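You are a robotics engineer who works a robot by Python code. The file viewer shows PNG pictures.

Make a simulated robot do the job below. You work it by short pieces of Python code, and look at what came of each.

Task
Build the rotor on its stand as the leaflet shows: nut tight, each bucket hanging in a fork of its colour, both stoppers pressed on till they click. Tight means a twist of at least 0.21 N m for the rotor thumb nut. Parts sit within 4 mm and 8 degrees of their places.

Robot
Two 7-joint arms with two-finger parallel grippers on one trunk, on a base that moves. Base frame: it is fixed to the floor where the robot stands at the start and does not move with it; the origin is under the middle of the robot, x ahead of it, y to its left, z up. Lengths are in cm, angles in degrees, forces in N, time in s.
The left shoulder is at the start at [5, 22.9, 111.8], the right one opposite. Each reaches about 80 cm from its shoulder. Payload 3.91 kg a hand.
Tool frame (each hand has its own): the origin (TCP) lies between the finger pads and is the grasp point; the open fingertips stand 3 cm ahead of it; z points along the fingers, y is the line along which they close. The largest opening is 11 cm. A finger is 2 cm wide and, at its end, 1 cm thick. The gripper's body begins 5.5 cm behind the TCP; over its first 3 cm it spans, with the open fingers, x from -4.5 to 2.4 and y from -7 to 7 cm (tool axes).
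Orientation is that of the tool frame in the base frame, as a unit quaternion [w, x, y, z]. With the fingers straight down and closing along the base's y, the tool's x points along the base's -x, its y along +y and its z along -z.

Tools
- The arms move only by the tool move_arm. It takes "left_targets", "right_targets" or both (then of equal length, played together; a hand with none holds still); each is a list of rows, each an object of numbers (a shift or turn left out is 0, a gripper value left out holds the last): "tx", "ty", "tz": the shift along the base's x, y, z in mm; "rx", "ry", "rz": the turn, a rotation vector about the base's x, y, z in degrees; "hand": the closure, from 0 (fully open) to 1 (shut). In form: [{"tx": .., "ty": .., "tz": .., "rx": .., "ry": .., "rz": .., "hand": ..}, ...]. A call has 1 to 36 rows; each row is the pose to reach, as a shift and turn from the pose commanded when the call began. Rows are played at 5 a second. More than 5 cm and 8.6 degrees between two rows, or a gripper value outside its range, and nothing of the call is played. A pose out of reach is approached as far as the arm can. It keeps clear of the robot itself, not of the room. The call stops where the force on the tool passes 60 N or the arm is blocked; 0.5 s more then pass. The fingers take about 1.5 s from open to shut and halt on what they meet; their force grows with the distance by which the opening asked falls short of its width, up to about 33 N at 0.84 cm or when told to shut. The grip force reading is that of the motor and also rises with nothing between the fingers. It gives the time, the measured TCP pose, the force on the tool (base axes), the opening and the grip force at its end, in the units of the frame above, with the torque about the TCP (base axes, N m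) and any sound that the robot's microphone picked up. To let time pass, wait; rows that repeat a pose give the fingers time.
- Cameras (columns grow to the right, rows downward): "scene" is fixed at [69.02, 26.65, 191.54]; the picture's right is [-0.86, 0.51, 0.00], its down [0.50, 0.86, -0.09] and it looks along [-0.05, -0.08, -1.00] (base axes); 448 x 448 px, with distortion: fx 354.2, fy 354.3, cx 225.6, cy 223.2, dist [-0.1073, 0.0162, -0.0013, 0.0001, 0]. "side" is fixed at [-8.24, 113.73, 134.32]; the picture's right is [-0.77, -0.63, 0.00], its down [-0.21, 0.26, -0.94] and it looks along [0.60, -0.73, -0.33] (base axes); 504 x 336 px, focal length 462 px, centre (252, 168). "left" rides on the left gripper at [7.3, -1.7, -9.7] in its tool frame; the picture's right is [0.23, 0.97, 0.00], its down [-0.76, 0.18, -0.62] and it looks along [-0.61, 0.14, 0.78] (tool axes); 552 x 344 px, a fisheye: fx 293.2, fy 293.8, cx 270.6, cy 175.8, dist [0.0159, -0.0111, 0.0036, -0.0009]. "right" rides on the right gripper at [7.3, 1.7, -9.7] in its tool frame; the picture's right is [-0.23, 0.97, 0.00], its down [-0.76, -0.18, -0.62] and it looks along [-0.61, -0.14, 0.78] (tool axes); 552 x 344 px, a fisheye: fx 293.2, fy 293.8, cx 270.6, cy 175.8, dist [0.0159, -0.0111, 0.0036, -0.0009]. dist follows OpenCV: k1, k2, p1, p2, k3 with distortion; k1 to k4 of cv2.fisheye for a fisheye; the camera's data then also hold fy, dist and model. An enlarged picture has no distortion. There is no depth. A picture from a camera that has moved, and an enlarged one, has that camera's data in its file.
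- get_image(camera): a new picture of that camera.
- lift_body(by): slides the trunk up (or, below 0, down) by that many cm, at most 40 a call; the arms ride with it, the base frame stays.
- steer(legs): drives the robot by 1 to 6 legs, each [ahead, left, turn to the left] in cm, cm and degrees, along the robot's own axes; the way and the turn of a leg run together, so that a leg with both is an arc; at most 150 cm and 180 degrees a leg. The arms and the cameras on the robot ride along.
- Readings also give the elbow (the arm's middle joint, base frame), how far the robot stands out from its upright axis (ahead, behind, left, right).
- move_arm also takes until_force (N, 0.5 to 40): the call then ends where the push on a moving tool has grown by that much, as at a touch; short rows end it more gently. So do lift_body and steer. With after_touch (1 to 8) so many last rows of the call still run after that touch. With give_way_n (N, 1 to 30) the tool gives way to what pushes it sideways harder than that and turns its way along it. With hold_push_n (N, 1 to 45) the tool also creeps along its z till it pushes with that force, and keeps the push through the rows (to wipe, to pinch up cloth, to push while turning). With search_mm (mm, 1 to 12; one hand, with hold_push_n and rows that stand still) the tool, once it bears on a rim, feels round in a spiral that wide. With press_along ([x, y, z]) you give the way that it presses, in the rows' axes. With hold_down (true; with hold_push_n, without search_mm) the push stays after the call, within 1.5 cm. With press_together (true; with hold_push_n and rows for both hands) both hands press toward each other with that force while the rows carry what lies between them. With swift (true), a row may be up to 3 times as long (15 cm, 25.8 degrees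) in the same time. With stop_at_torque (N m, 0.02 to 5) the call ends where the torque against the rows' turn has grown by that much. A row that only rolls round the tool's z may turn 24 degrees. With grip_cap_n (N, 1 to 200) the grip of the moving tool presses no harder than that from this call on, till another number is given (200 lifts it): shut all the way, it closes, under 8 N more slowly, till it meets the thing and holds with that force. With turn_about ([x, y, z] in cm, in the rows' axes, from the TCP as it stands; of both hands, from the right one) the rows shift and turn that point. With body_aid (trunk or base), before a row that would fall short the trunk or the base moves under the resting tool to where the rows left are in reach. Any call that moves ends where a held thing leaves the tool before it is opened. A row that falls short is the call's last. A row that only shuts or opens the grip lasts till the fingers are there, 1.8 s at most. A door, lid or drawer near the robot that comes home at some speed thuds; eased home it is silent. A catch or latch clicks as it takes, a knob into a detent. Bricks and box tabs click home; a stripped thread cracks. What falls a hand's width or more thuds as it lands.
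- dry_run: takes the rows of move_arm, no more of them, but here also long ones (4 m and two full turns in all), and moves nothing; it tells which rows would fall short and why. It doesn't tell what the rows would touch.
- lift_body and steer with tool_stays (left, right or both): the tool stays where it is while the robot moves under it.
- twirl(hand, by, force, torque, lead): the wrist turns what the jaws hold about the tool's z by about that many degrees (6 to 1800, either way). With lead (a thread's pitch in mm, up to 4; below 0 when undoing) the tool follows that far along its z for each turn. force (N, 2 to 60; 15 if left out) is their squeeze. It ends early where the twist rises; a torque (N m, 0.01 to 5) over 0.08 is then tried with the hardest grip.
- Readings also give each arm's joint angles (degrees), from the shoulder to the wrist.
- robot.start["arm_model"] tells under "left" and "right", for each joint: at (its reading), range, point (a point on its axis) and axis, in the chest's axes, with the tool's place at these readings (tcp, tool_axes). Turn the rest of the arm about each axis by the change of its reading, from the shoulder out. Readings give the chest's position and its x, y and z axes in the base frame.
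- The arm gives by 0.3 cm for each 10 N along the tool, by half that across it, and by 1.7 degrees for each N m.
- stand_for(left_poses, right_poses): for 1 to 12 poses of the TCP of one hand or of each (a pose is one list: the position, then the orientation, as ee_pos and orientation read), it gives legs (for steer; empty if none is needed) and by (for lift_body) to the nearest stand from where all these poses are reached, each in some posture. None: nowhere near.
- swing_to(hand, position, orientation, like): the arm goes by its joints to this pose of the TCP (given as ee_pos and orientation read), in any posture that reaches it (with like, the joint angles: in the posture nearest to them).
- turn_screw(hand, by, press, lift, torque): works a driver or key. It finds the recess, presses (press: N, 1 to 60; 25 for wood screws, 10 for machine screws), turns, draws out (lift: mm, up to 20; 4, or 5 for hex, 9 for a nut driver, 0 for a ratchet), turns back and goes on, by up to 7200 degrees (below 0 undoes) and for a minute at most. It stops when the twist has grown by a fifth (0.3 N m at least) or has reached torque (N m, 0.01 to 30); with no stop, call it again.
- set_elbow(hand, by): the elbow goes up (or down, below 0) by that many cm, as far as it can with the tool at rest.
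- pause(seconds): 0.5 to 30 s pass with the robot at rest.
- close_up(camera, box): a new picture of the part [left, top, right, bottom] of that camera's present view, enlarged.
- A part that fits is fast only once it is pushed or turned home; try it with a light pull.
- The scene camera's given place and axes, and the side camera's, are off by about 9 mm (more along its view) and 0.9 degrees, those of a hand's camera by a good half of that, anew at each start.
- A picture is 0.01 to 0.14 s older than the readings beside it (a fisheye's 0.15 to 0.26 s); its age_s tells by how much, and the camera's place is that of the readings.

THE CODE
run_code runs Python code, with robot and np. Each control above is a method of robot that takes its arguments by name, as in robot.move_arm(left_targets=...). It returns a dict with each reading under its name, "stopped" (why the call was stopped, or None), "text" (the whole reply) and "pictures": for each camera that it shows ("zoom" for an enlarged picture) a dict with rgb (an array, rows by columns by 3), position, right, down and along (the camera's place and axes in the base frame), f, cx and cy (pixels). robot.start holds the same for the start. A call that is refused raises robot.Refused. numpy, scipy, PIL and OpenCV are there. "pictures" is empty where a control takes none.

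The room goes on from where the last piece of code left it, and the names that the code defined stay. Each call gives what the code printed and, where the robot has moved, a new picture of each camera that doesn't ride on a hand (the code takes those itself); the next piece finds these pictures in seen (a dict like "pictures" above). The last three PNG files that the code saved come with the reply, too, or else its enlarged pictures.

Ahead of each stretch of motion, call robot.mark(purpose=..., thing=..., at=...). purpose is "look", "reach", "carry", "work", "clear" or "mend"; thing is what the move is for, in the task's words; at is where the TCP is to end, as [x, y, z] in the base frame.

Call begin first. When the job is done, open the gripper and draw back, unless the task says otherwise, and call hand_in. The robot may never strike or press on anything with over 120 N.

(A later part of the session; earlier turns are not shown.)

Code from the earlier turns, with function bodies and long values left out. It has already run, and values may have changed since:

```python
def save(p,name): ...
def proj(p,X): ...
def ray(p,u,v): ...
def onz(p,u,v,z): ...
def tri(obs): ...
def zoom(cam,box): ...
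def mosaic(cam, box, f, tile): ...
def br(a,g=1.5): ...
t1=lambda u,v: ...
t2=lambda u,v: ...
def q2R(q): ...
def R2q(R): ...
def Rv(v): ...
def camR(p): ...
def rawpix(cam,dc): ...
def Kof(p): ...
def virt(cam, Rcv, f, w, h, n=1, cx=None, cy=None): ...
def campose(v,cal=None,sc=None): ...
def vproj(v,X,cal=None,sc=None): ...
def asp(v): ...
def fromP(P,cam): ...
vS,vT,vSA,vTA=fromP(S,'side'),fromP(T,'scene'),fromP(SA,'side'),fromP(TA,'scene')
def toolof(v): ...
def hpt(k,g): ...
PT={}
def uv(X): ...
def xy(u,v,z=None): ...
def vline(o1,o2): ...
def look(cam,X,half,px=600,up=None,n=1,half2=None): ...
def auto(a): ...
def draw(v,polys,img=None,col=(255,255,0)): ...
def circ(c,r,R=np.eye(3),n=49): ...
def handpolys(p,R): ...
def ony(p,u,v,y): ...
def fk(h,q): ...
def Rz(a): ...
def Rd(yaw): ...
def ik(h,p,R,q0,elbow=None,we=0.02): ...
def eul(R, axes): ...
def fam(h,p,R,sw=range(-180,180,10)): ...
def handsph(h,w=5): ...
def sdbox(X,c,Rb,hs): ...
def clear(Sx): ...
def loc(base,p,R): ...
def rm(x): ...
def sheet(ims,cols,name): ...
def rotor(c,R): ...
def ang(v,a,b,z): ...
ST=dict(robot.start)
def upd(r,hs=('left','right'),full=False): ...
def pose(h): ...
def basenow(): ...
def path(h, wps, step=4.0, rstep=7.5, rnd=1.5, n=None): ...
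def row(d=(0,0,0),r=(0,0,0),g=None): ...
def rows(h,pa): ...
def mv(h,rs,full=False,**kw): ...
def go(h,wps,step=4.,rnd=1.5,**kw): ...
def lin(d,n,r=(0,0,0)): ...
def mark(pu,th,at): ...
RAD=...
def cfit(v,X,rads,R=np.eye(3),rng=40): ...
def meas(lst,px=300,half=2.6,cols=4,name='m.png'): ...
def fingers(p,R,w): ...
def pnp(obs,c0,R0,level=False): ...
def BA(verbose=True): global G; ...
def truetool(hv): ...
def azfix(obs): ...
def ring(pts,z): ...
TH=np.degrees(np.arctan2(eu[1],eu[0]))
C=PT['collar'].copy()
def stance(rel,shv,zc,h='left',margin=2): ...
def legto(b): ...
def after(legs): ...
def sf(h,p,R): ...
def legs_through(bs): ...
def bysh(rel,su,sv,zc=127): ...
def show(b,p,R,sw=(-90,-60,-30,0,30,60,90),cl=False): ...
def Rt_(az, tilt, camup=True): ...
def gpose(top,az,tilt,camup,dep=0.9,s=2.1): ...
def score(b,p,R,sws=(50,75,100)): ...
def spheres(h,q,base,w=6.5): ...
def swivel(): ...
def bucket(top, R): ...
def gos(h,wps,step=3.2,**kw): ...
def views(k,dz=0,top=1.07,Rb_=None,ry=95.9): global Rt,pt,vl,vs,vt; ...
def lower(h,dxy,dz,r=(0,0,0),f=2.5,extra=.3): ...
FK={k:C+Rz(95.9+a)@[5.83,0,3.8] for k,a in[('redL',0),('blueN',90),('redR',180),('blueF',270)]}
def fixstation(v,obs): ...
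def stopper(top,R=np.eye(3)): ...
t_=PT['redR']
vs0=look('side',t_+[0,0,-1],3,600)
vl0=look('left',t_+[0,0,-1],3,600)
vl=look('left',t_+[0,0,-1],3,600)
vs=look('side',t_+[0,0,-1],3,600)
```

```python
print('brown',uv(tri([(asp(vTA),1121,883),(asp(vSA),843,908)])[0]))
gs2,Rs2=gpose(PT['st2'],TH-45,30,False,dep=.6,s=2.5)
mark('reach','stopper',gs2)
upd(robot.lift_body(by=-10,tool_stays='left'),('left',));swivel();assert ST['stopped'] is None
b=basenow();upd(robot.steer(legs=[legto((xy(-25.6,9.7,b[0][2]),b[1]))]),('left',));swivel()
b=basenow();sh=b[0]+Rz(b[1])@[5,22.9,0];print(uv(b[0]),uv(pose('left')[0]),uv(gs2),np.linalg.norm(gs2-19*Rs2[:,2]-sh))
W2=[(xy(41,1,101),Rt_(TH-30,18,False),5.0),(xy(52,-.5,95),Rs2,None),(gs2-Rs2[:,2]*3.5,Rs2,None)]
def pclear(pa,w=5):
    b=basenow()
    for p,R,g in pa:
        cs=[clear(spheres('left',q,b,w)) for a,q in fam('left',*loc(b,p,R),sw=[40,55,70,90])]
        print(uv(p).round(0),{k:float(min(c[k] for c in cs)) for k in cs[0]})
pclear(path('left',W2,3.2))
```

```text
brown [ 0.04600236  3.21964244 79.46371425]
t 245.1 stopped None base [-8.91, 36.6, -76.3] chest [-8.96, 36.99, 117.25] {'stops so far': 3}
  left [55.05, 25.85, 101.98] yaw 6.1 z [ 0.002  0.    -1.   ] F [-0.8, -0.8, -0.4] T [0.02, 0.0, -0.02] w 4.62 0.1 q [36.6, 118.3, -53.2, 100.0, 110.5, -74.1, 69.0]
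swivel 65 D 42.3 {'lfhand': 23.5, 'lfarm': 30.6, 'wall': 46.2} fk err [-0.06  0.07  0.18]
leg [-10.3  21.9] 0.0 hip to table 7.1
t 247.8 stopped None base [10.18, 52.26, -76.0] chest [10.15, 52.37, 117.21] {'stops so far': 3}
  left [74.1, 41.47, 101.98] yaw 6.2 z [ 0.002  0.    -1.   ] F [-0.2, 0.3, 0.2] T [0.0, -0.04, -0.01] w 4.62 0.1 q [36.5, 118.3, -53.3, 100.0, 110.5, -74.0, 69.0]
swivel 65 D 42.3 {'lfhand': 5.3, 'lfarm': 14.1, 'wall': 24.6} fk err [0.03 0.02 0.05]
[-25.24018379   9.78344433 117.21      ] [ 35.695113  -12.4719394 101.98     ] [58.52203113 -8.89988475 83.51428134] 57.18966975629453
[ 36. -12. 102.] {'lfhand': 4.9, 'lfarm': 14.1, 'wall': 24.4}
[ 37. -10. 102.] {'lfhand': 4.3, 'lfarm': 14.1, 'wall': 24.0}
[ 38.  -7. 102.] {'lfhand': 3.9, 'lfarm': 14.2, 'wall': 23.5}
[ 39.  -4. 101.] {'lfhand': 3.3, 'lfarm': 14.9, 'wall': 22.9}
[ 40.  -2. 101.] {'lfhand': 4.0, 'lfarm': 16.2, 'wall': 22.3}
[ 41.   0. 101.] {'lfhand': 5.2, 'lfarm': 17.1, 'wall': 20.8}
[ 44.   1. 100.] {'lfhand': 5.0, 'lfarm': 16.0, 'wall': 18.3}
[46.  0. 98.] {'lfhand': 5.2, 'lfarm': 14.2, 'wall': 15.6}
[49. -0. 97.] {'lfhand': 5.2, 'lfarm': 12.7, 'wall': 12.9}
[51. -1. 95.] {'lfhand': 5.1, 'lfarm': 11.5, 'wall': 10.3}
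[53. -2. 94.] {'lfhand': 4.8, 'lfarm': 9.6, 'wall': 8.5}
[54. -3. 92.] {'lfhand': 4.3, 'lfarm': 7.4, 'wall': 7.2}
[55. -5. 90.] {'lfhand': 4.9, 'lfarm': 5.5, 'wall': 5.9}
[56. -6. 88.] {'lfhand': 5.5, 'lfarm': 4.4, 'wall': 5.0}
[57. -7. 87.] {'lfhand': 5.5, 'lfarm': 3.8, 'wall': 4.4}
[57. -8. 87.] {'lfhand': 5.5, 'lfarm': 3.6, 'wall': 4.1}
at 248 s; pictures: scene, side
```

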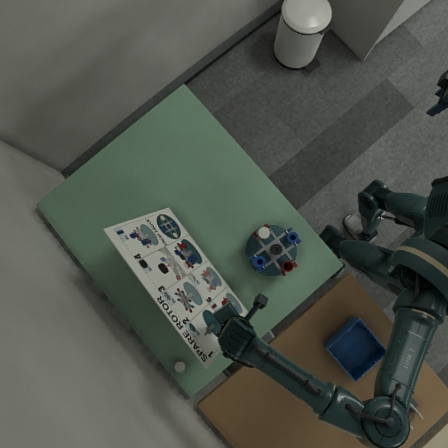

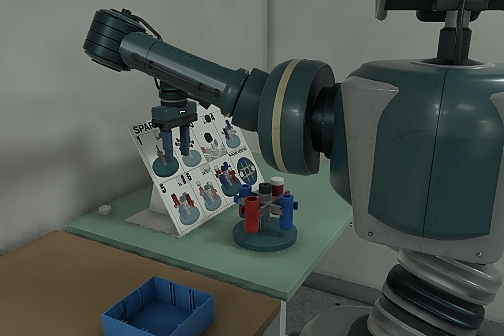

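```python
M=meas([('scene','redL'),('side','redL')]);PT['redL'],e=tri([(asp(m[1]),*m[2]) for m in M]);print(PT['redL'],e)
gos('left',W2);swivel()
vl=look('left',PT['st2'],4,700);vs=look('side',PT['st2']+[0,0,1],5,700);pt,Rt=toolof(vl);print(pt,gs2)
sheet([draw(v,stopper(PT['st2'])[:2]+fingers(pt,Rt,5)) for v in(vl,vs)],2,'a.png')
```

```text
0 scene redL [ 1.  -5.4]
1 side redL [-4.2 -3. ]
[54.04334226 37.37250372 92.26092613] [0.004560537442464789, 0.004560537442459273]
t 251.3 stopped None base [10.21, 52.28, -76.0] chest [10.23, 52.32, 117.22] {"left joints allow a turn about the tool's z of": [160.0, -210.0], 'stops so far': 3}
  left [94.59, 50.03, 86.58] yaw -34.3 z [ 0.412 -0.283 -0.866] F [0.5, 1.0, 0.2] T [-0.03, 0.04, 0.01] w 4.9 0.1 q [81.7, 102.8, -117.9, 59.2, 120.2, -31.4, -14.0]
swivel 57 D 55.0 {'lfhand': 5.5, 'lfarm': 3.5, 'wall': 3.5} fk err [-0.04 -0.13 -0.  ]
[94.51689023 50.07220553 86.59336741] [95.90830177 49.10057925 83.51428134]
at 251 s; pictures: scene, side, m.png, a.png
```

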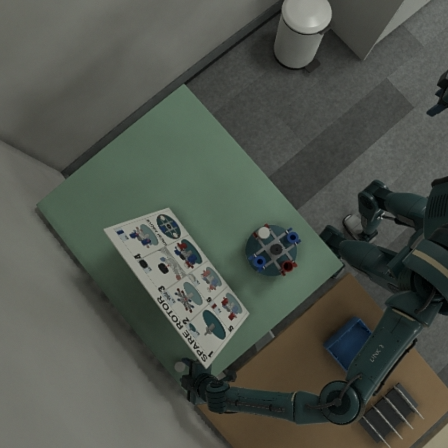

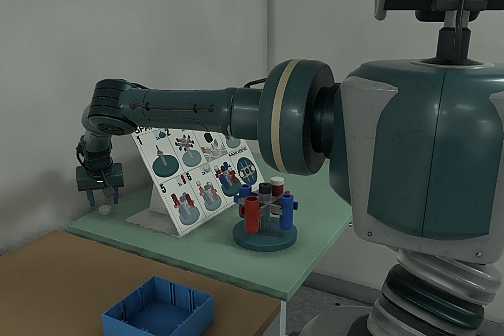

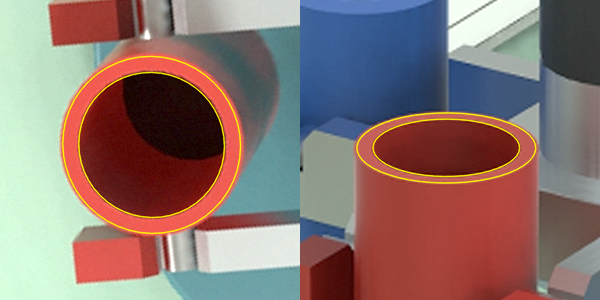

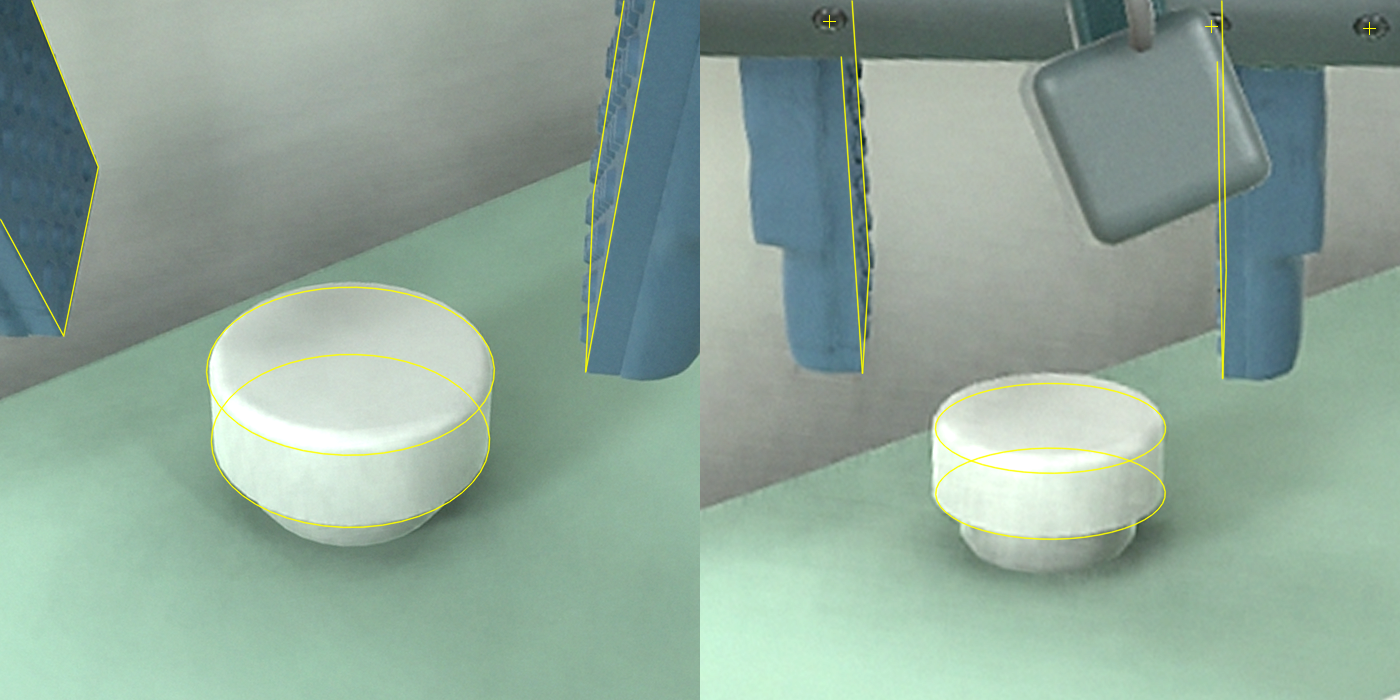

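```python
d=gs2+[0,0,.08]-pt
mv('left',[row(d*s) for s in(.25,.6,.85,1)]+[row(d,g=1),row(d,g=1)]);swivel()
assert 2.9<ST['left_grip_width']<3.45 and ST['stopped'] is None
t_=PT['redL'];mark('carry','stopper',t_+[-1.25,0,2.9])
pg,Rg=pose('left')
mv('left',[row((-.2*z,.3*z,z)) for z in(.15,.45,.9,1.3,1.5)])
vs=look('side',PT['st2']+[0,0,1],4,600);vl=look('left',PT['st2']+[-.3,.45,1],4,600);sheet([vl,vs],2,'a.png')
```

```text
t 253.4 stopped None base [10.21, 52.28, -76.0] chest [10.22, 52.32, 117.21] {'left_mean force': [0.08, 0.13, 0.23], 'right_mean force': [-0.09, 0.48, 0.09], "left joints allow a turn about the tool's z of": [150.0, -200.0], 'stops so far': 3}
  left [95.96, 49.01, 83.67] yaw -35.0 z [ 0.409 -0.289 -0.865] F [-0.3, 0.5, -0.5] T [-0.02, 0.01, -0.01] w 3.1 33.0 q [87.8, 94.6, -135.3, 49.2, 142.1, -28.1, -28.0]
swivel 45 D 57.1 {'lfhand': 6.8, 'lfarm': 4.1, 'wall': 2.3} fk err [-0.05  0.02 -0.  ]
t 254.9 stopped None base [10.21, 52.28, -76.0] chest [10.23, 52.32, 117.21] {"left joints allow a turn about the tool's z of": [160.0, -200.0], 'stops so far': 3}
  left [95.67, 49.63, 85.2] yaw -34.8 z [ 0.41  -0.286 -0.866] F [0.2, 0.4, 0.5] T [0.01, 0.01, 0.0] w 3.1 33.2 q [85.8, 98.3, -126.8, 52.5, 131.0, -30.4, -22.0]
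at 255 s; pictures: scene, side, a.png
```

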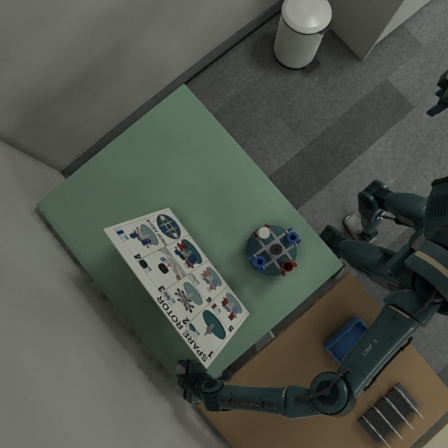

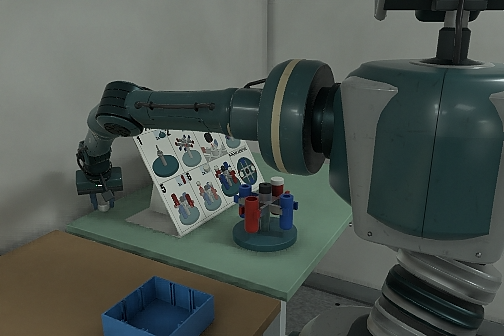

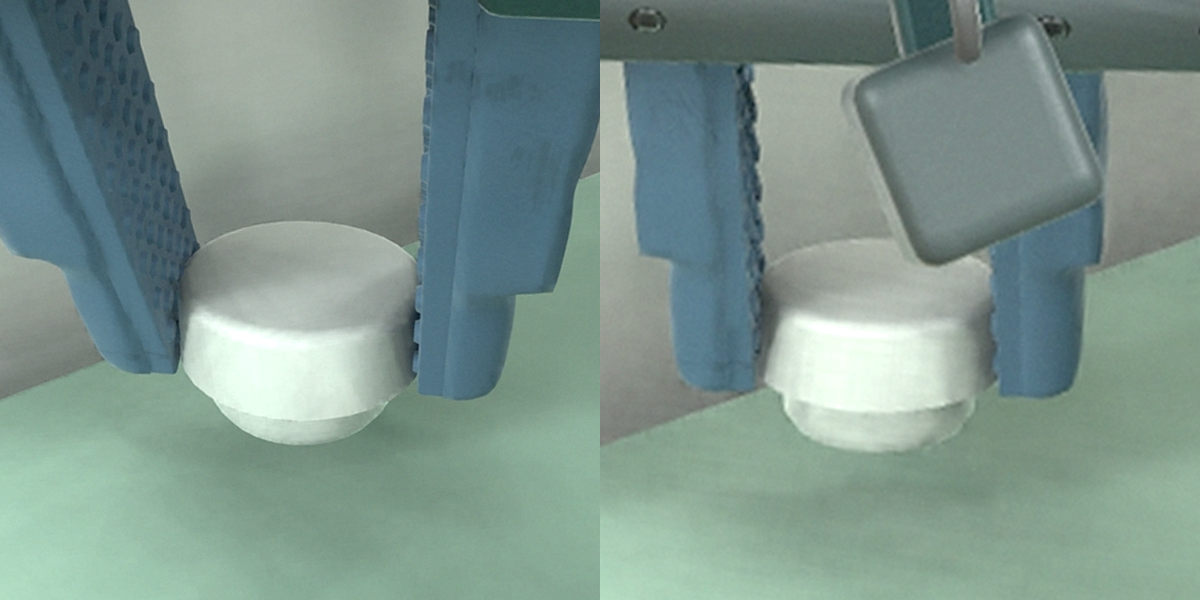

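```python
offT=Rg.T@(PT['st2']-(gs2+[0,0,.08]))   # stopper's top in the tool frame
Rg=Rs2.copy();Rf=Rz(-139.5)@Rg
pf=t_+[0,0,1.22]-Rf@offT;print(offT,pf)
mark('carry','stopper',pf)
W3=[(xy(52,-.5,95),None,None),(xy(39,1,100),Rz(-35)@Rg,None),(xy(20,-9,100),Rz(-120)@Rg,None),(pf+[0,0,1.6],Rf,None)]
pa=path('left',W3,3.0);b=basenow()
print([min(clear(spheres('left',q,b,3.1))['lfhand'] for a,q in fam('left',*loc(b,p,R),sw=[50,70,90])).item() for p,R,g in pa]);show(b,pf,Rf,sw=(60,90))
rs=rows('left',pa);rs+=[rs[-1]]*2;tx=robot.dry_run(left_targets=rs)['text'];assert tx=='every row is in reach',tx
mv('left',rs);swivel()
vl=look('left',t_+[0,0,1],3,800);vs=look('side',t_+[0,0,1],3,800);pt,Rt=toolof(vl);print(pt,pt+Rt@offT-t_)
sheet([draw(v,stopper(pt+Rt@offT)[:2]+[circ(t_,1.57)]) for v in(vl,vs)],2,'a.png')
```

```text
[-0.25761939  0.0120376   2.04993202] [55.28358699 37.5125716  95.12740964]
[6.2, 5.9, 5.3, 4.6, 4.8, 5.2, 6.2, 6.2, 6.0, 6.8, 7.4, 6.9, 6.6, 6.7, 7.3, 8.3, 9.6, 10.3, 11.2, 12.4, 12.5, 11.9, 11.4, 11.0, 11.1, 11.2, 11.2]
     60 [31.0, 113.0, -58.0, 118.0, 131.0, -63.0, -105.0] 
     90 [105.0, 110.0, -112.0, 118.0, 112.0, -85.0, -91.0] 
t 260.7 stopped None base [10.21, 52.28, -76.0] chest [10.23, 52.33, 117.25] {'left_mean force': [0.26, 0.03, 0.03], 'right_mean force': [-0.17, 0.21, 0.39], "left joints allow a turn about the tool's z of": [80.0, -270.0], 'stops so far': 3}
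  left [55.19, 37.52, 96.56] yaw -173.9 z [-0.5   -0.055 -0.864] F [0.5, -0.7, -0.5] T [0.0, -0.02, -0.03] w 3.1 33.0 q [80.0, 108.4, -90.8, 118.7, 118.4, -79.5, -93.1]
swivel 82 D 34.5 {'lfhand': 11.2, 'lfarm': 16.4, 'wall': 32.0} fk err [ 0.05 -0.13  0.03]
[55.30310621 37.44450358 96.59135723] [ 0.01909721 -0.07376982  2.68476066]
at 261 s; pictures: scene, side, a.png
```

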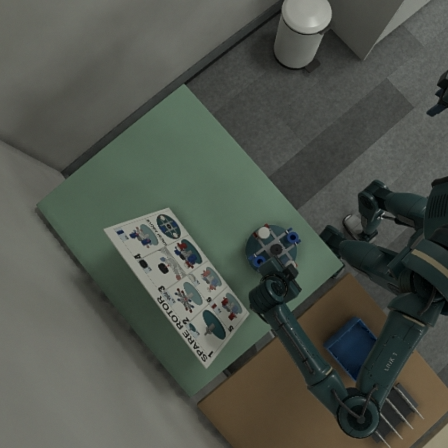

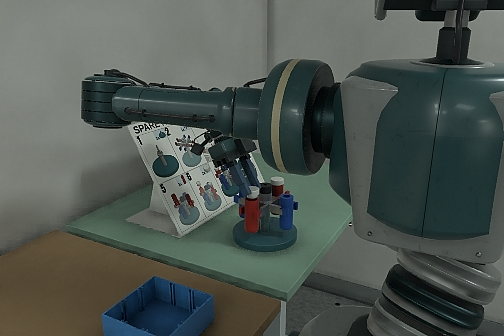

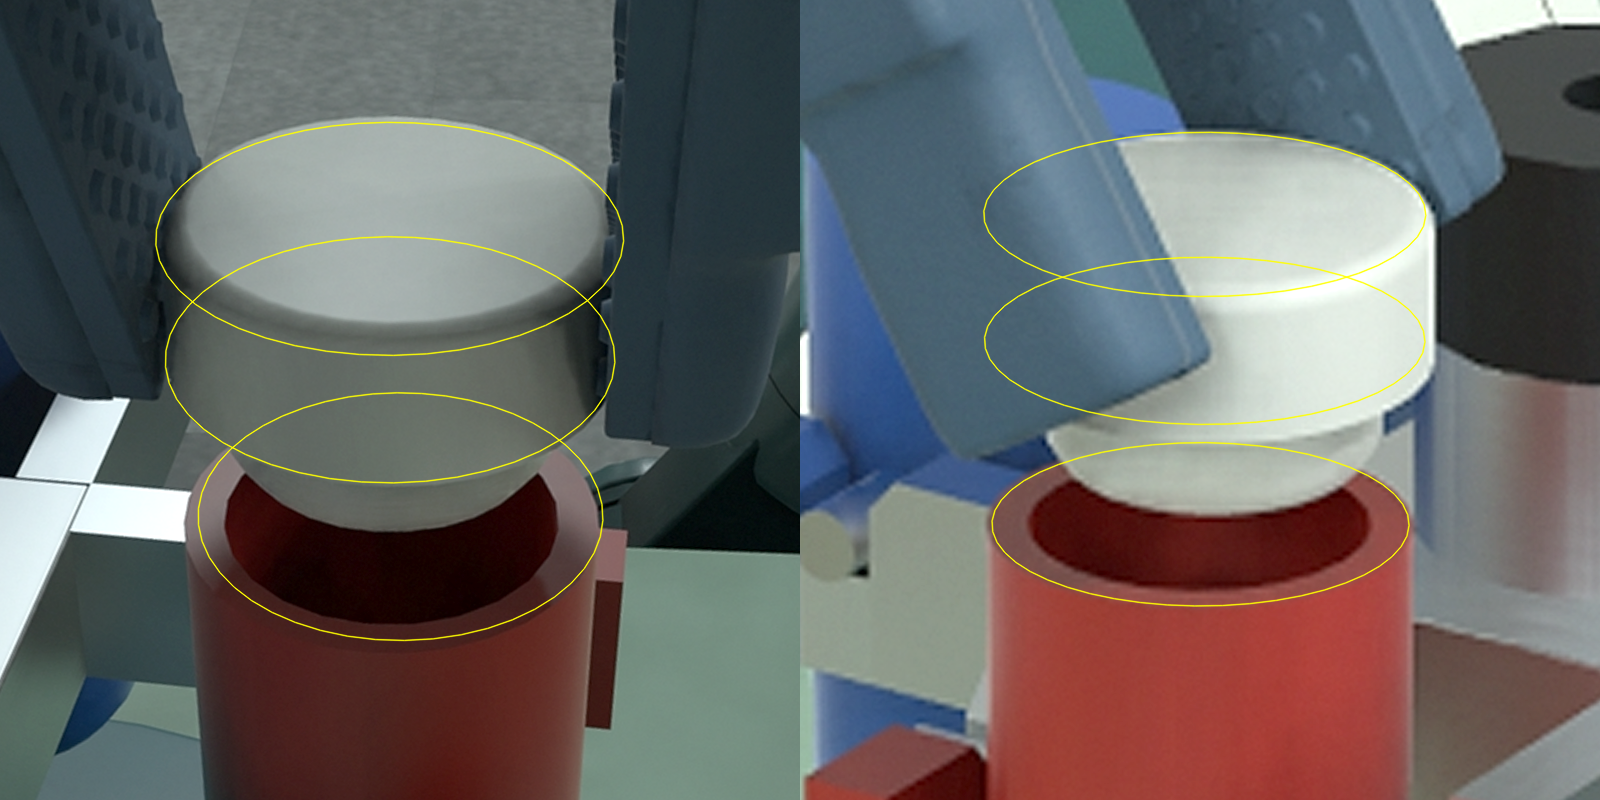

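```python
mark('work','stopper',pf)
zs=[.15,.35,.6,.8,1.0,1.15,1.3,1.42,1.54,1.66,1.76]
r=mv('left',[row(np.r_[np.array([.11,.05])*min(1,(i+1)/2),-z]) for i,z in enumerate(zs)],until_force=15)
print(r.get('heard'))
vl=look('left',t_+[0,0,0],3,600);vs=look('side',t_+[0,0,0],3,600);sheet([vl,draw(vs,[circ(t_,1.65)])],2,'a.png')
```

```text
t 263.1 stopped None base [10.21, 52.28, -76.0] chest [10.13, 52.36, 117.2] {"left joints allow a turn about the tool's z of": [80.0, -270.0], 'heard': 'snap', 'stops so far': 3}
  left [55.32, 37.52, 95.13] yaw -173.9 z [-0.502 -0.054 -0.863] F [0.8, 0.3, 9.2] T [0.03, 0.11, -0.02] w 3.1 33.2 q [78.8, 107.8, -92.8, 117.7, 117.9, -77.1, -94.9]
snap
at 263 s; pictures: scene, side, a.png
```

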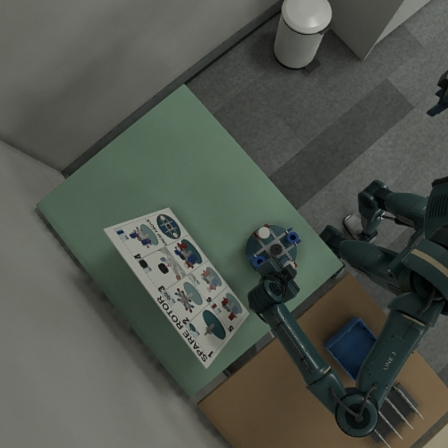

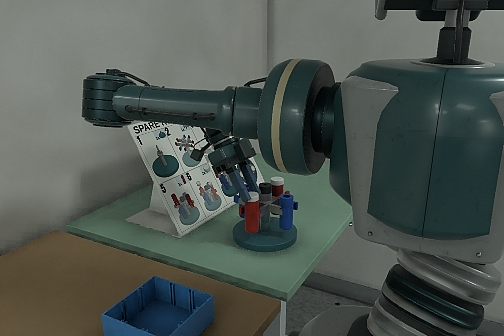

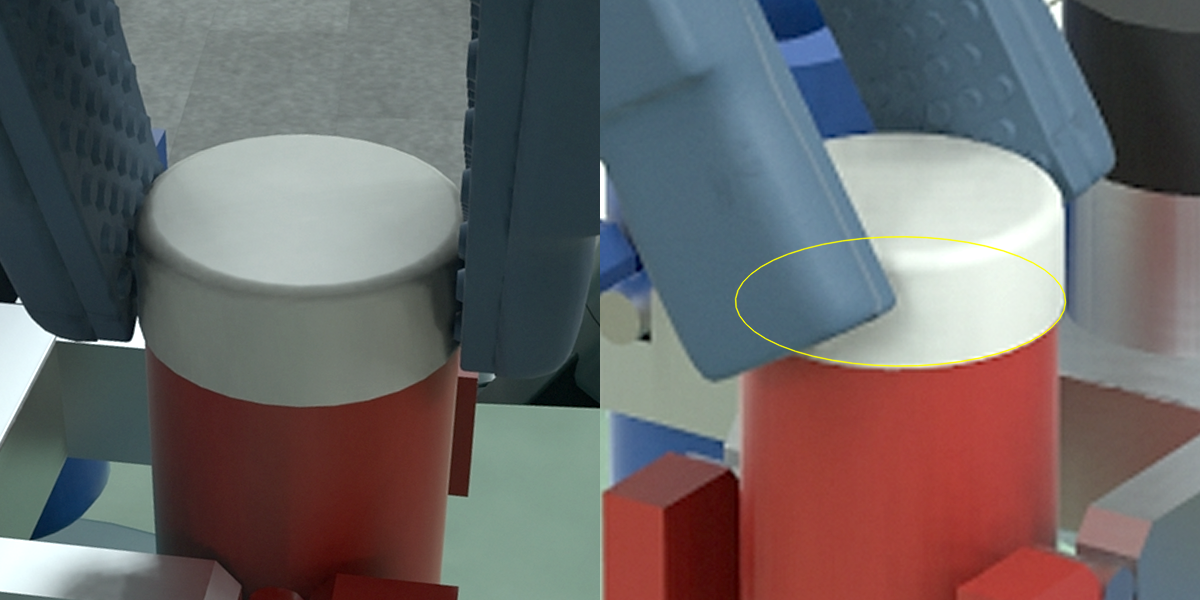

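```python
vs0=look('side',t_+[0,0,-1.2],3.3,600)
mv('left',lin((0,0,.72),3)+[row((0,0,.72))]*2)
vs=look('side',t_+[0,0,-1.2],3.3,600);sheet([draw(v,[circ(t_,1.65)]) for v in(vs0,vs)],2,'a.png')
```

```text
t 264.2 stopped None base [10.21, 52.28, -76.0] chest [10.21, 52.41, 117.2] {'left_mean force': [0.18, -0.59, -1.07], 'right_mean force': [-0.22, -0.39, -0.04], "left joints allow a turn about the tool's z of": [80.0, -270.0], 'stops so far': 3}
  left [55.28, 37.52, 95.64] yaw -173.9 z [-0.498 -0.055 -0.866] F [-0.2, -0.3, -0.7] T [0.03, -0.02, 0.01] w 3.1 32.9 q [78.9, 108.1, -91.9, 118.2, 117.9, -77.8, -94.2]
at 264 s; pictures: scene, side, a.png
```

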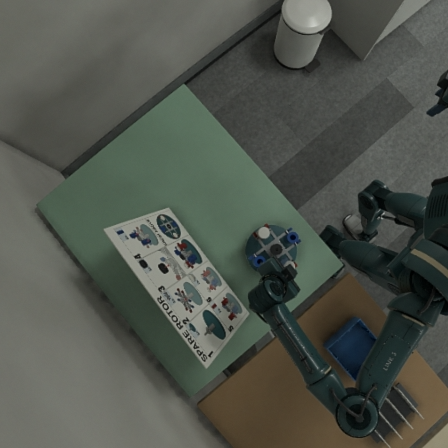

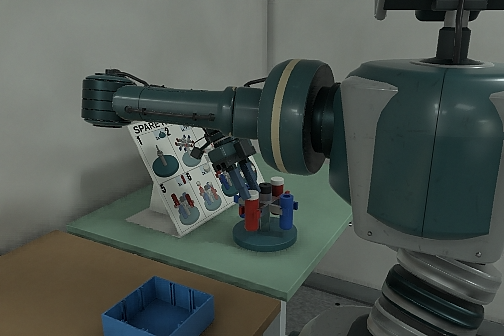

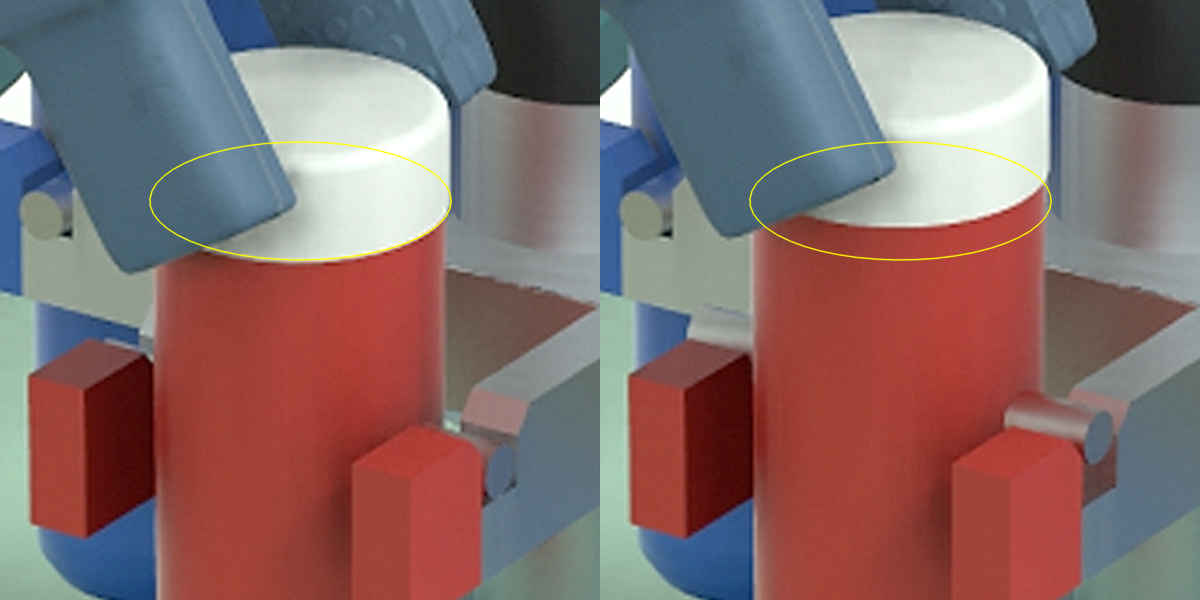

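```python
end=xy(25,-2,111);mark('clear','stopper',end)
mv('left',[row((0,0,-.22)),row((0,0,-.43)),row((0,0,-.43),g=1-4.6/11)])
p0,R0=pose('left')
gos('left',[(p0-R0[:,2]*5,None,None),(end,None,8)]);swivel()
vs=look('side',C+[0,0,0],10,900);vt=look('scene',C+[0,0,3],10,900);sheet([vs,vt],2,'a.png')
```

```text
t 265.1 stopped None base [10.21, 52.28, -76.0] chest [10.2, 52.41, 117.2] {"left joints allow a turn about the tool's z of": [80.0, -270.0], 'stops so far': 3}
  left [55.23, 37.47, 95.24] yaw -173.9 z [-0.498 -0.055 -0.865] F [-0.4, 0.4, 0.1] T [0.02, 0.0, -0.03] w 4.59 0.1 q [78.6, 107.9, -92.4, 118.0, 117.7, -77.1, -94.6]
t 267.7 stopped None base [10.21, 52.28, -76.0] chest [10.2, 52.41, 117.22] {"left joints allow a turn about the tool's z of": [70.0, -310.0], 'stops so far': 3}
  left [61.71, 49.84, 110.92] yaw -173.7 z [-0.498 -0.06  -0.865] F [-0.2, 0.7, 1.1] T [0.02, 0.04, -0.02] w 8.03 0.0 q [69.9, 129.4, -64.8, 108.5, 133.3, -106.3, -110.0]
swivel 85 D 38.9 {'lfhand': 13.7, 'lfarm': 20.5, 'wall': 25.4} fk err [-0.04  0.03 -0.08]
at 268 s; pictures: scene, side, a.png
```

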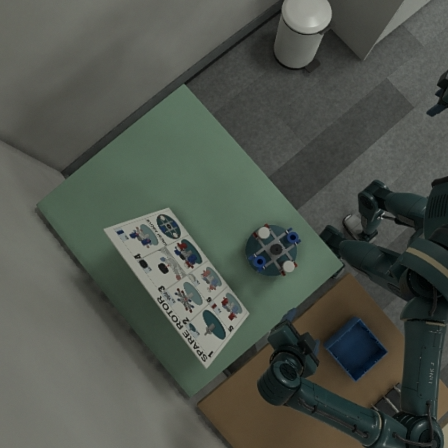

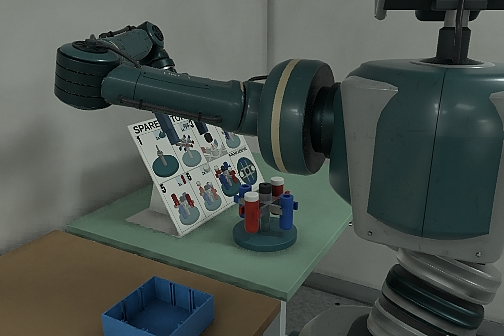

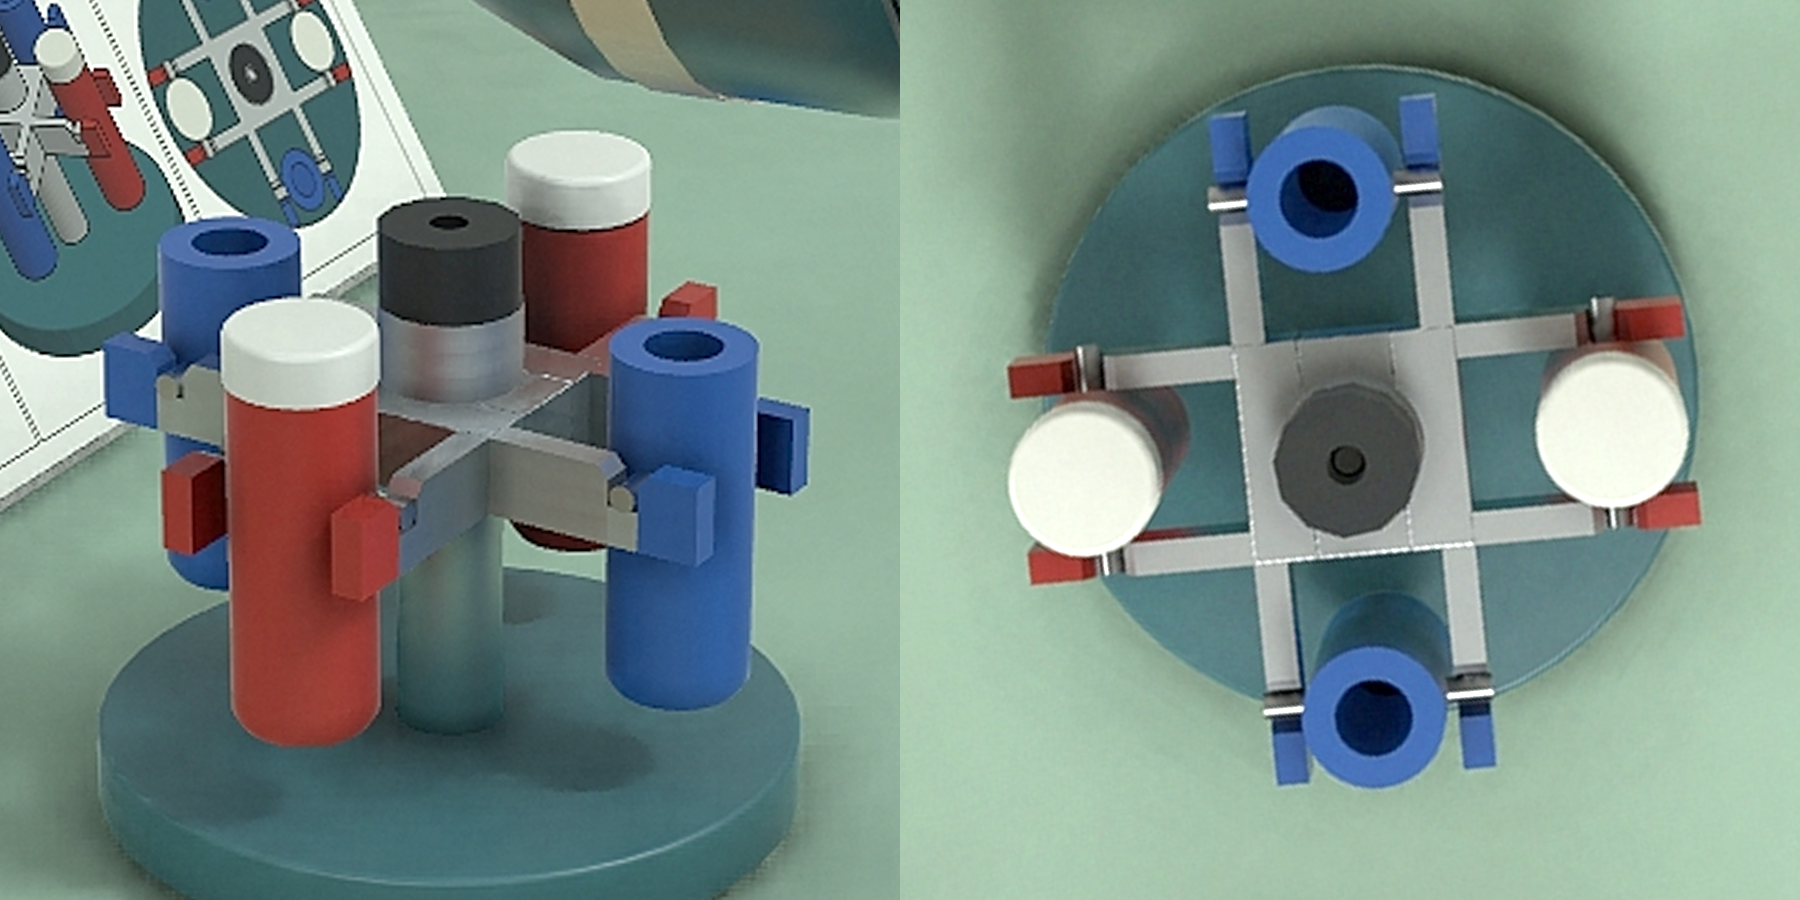

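```python
PT['sL']=FK['redL']+[0,0,1.05];PT['sR']=FK['redR']+[0,0,1.05];PT['nutF']=C+[0,0,5.43];RAD.update(sL=[1.65],sR=[1.65],nutF=RAD['nut'])
ks=('sL','sR','blueN','blueF','nutF')
M=meas([('scene',k) for k in ks],cols=5)
for k,m in zip(ks,M): print(k,'off mm',((onz(asp(m[1]),*m[2],PT[k][2])-PT[k])*10).round(1))
vs=look('side',C+[0,0,0],10,900);vt=look('scene',xy(40,-30,95),28,900)
pol=[circ(FK[k]+[0,0,z],1.57) for k in FK for z in(0,-7.6)]
sheet([draw(vs,pol),draw(vt,[np.array([PT[k] for k in('lfTL','lfTR','lfBR','lfBL','lfTL')])],col=(255,0,0))],2,'a.png')
```

```text
0 scene sL [ 0.4 -6.6]
1 scene sR [-2.  -5.2]
2 scene blueN [-3.8  5.2]
3 scene blueF [-4.6  8.2]
4 scene nutF [ 0.4 -0. ]
sL off mm [ 1.2 -0.1  0. ]
sR off mm [0.9 0.3 0. ]
blueN off mm [-0.9  0.7  0. ]
blueF off mm [-1.4  0.8  0. ]
nutF off mm [ 0.  -0.1  0. ]
at 268 s; pictures: m.png, a.png
```

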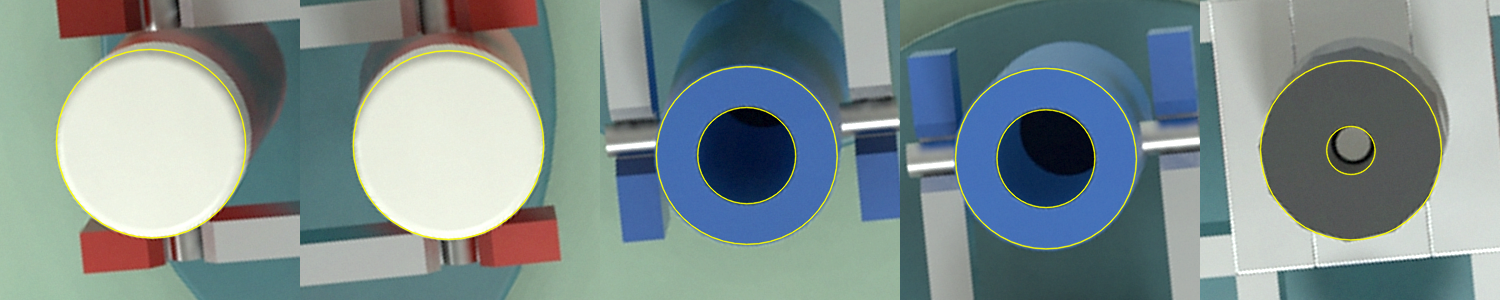

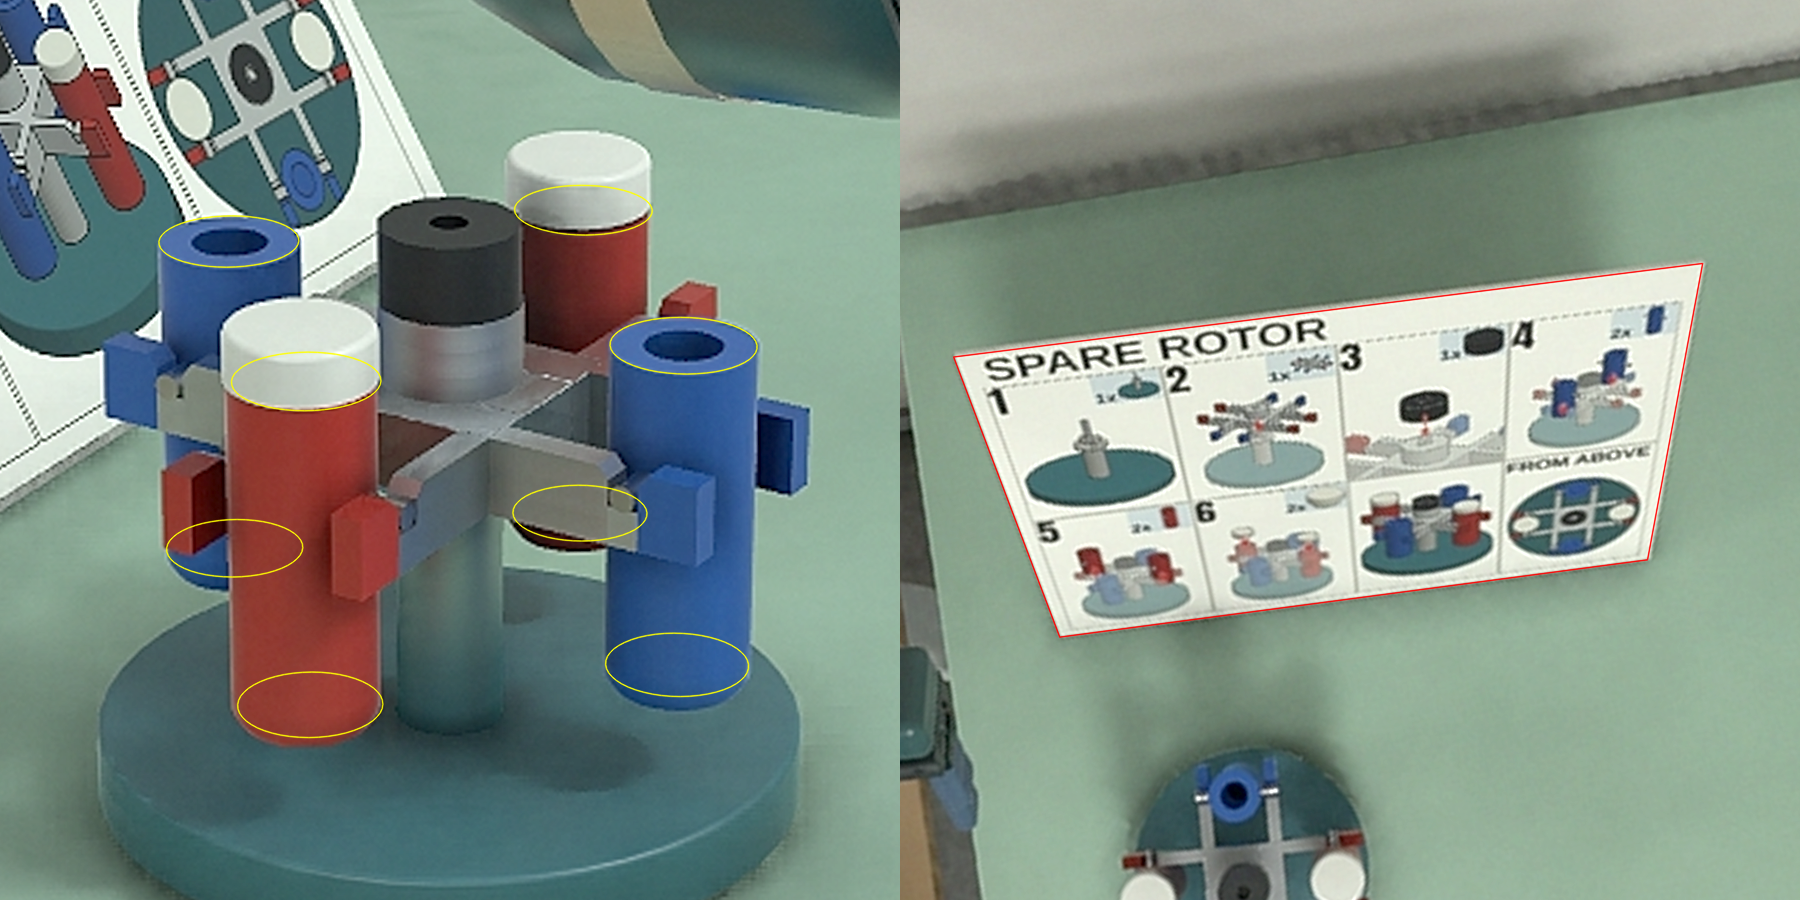

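Request:
hand_in()

```text
Handed in.
```

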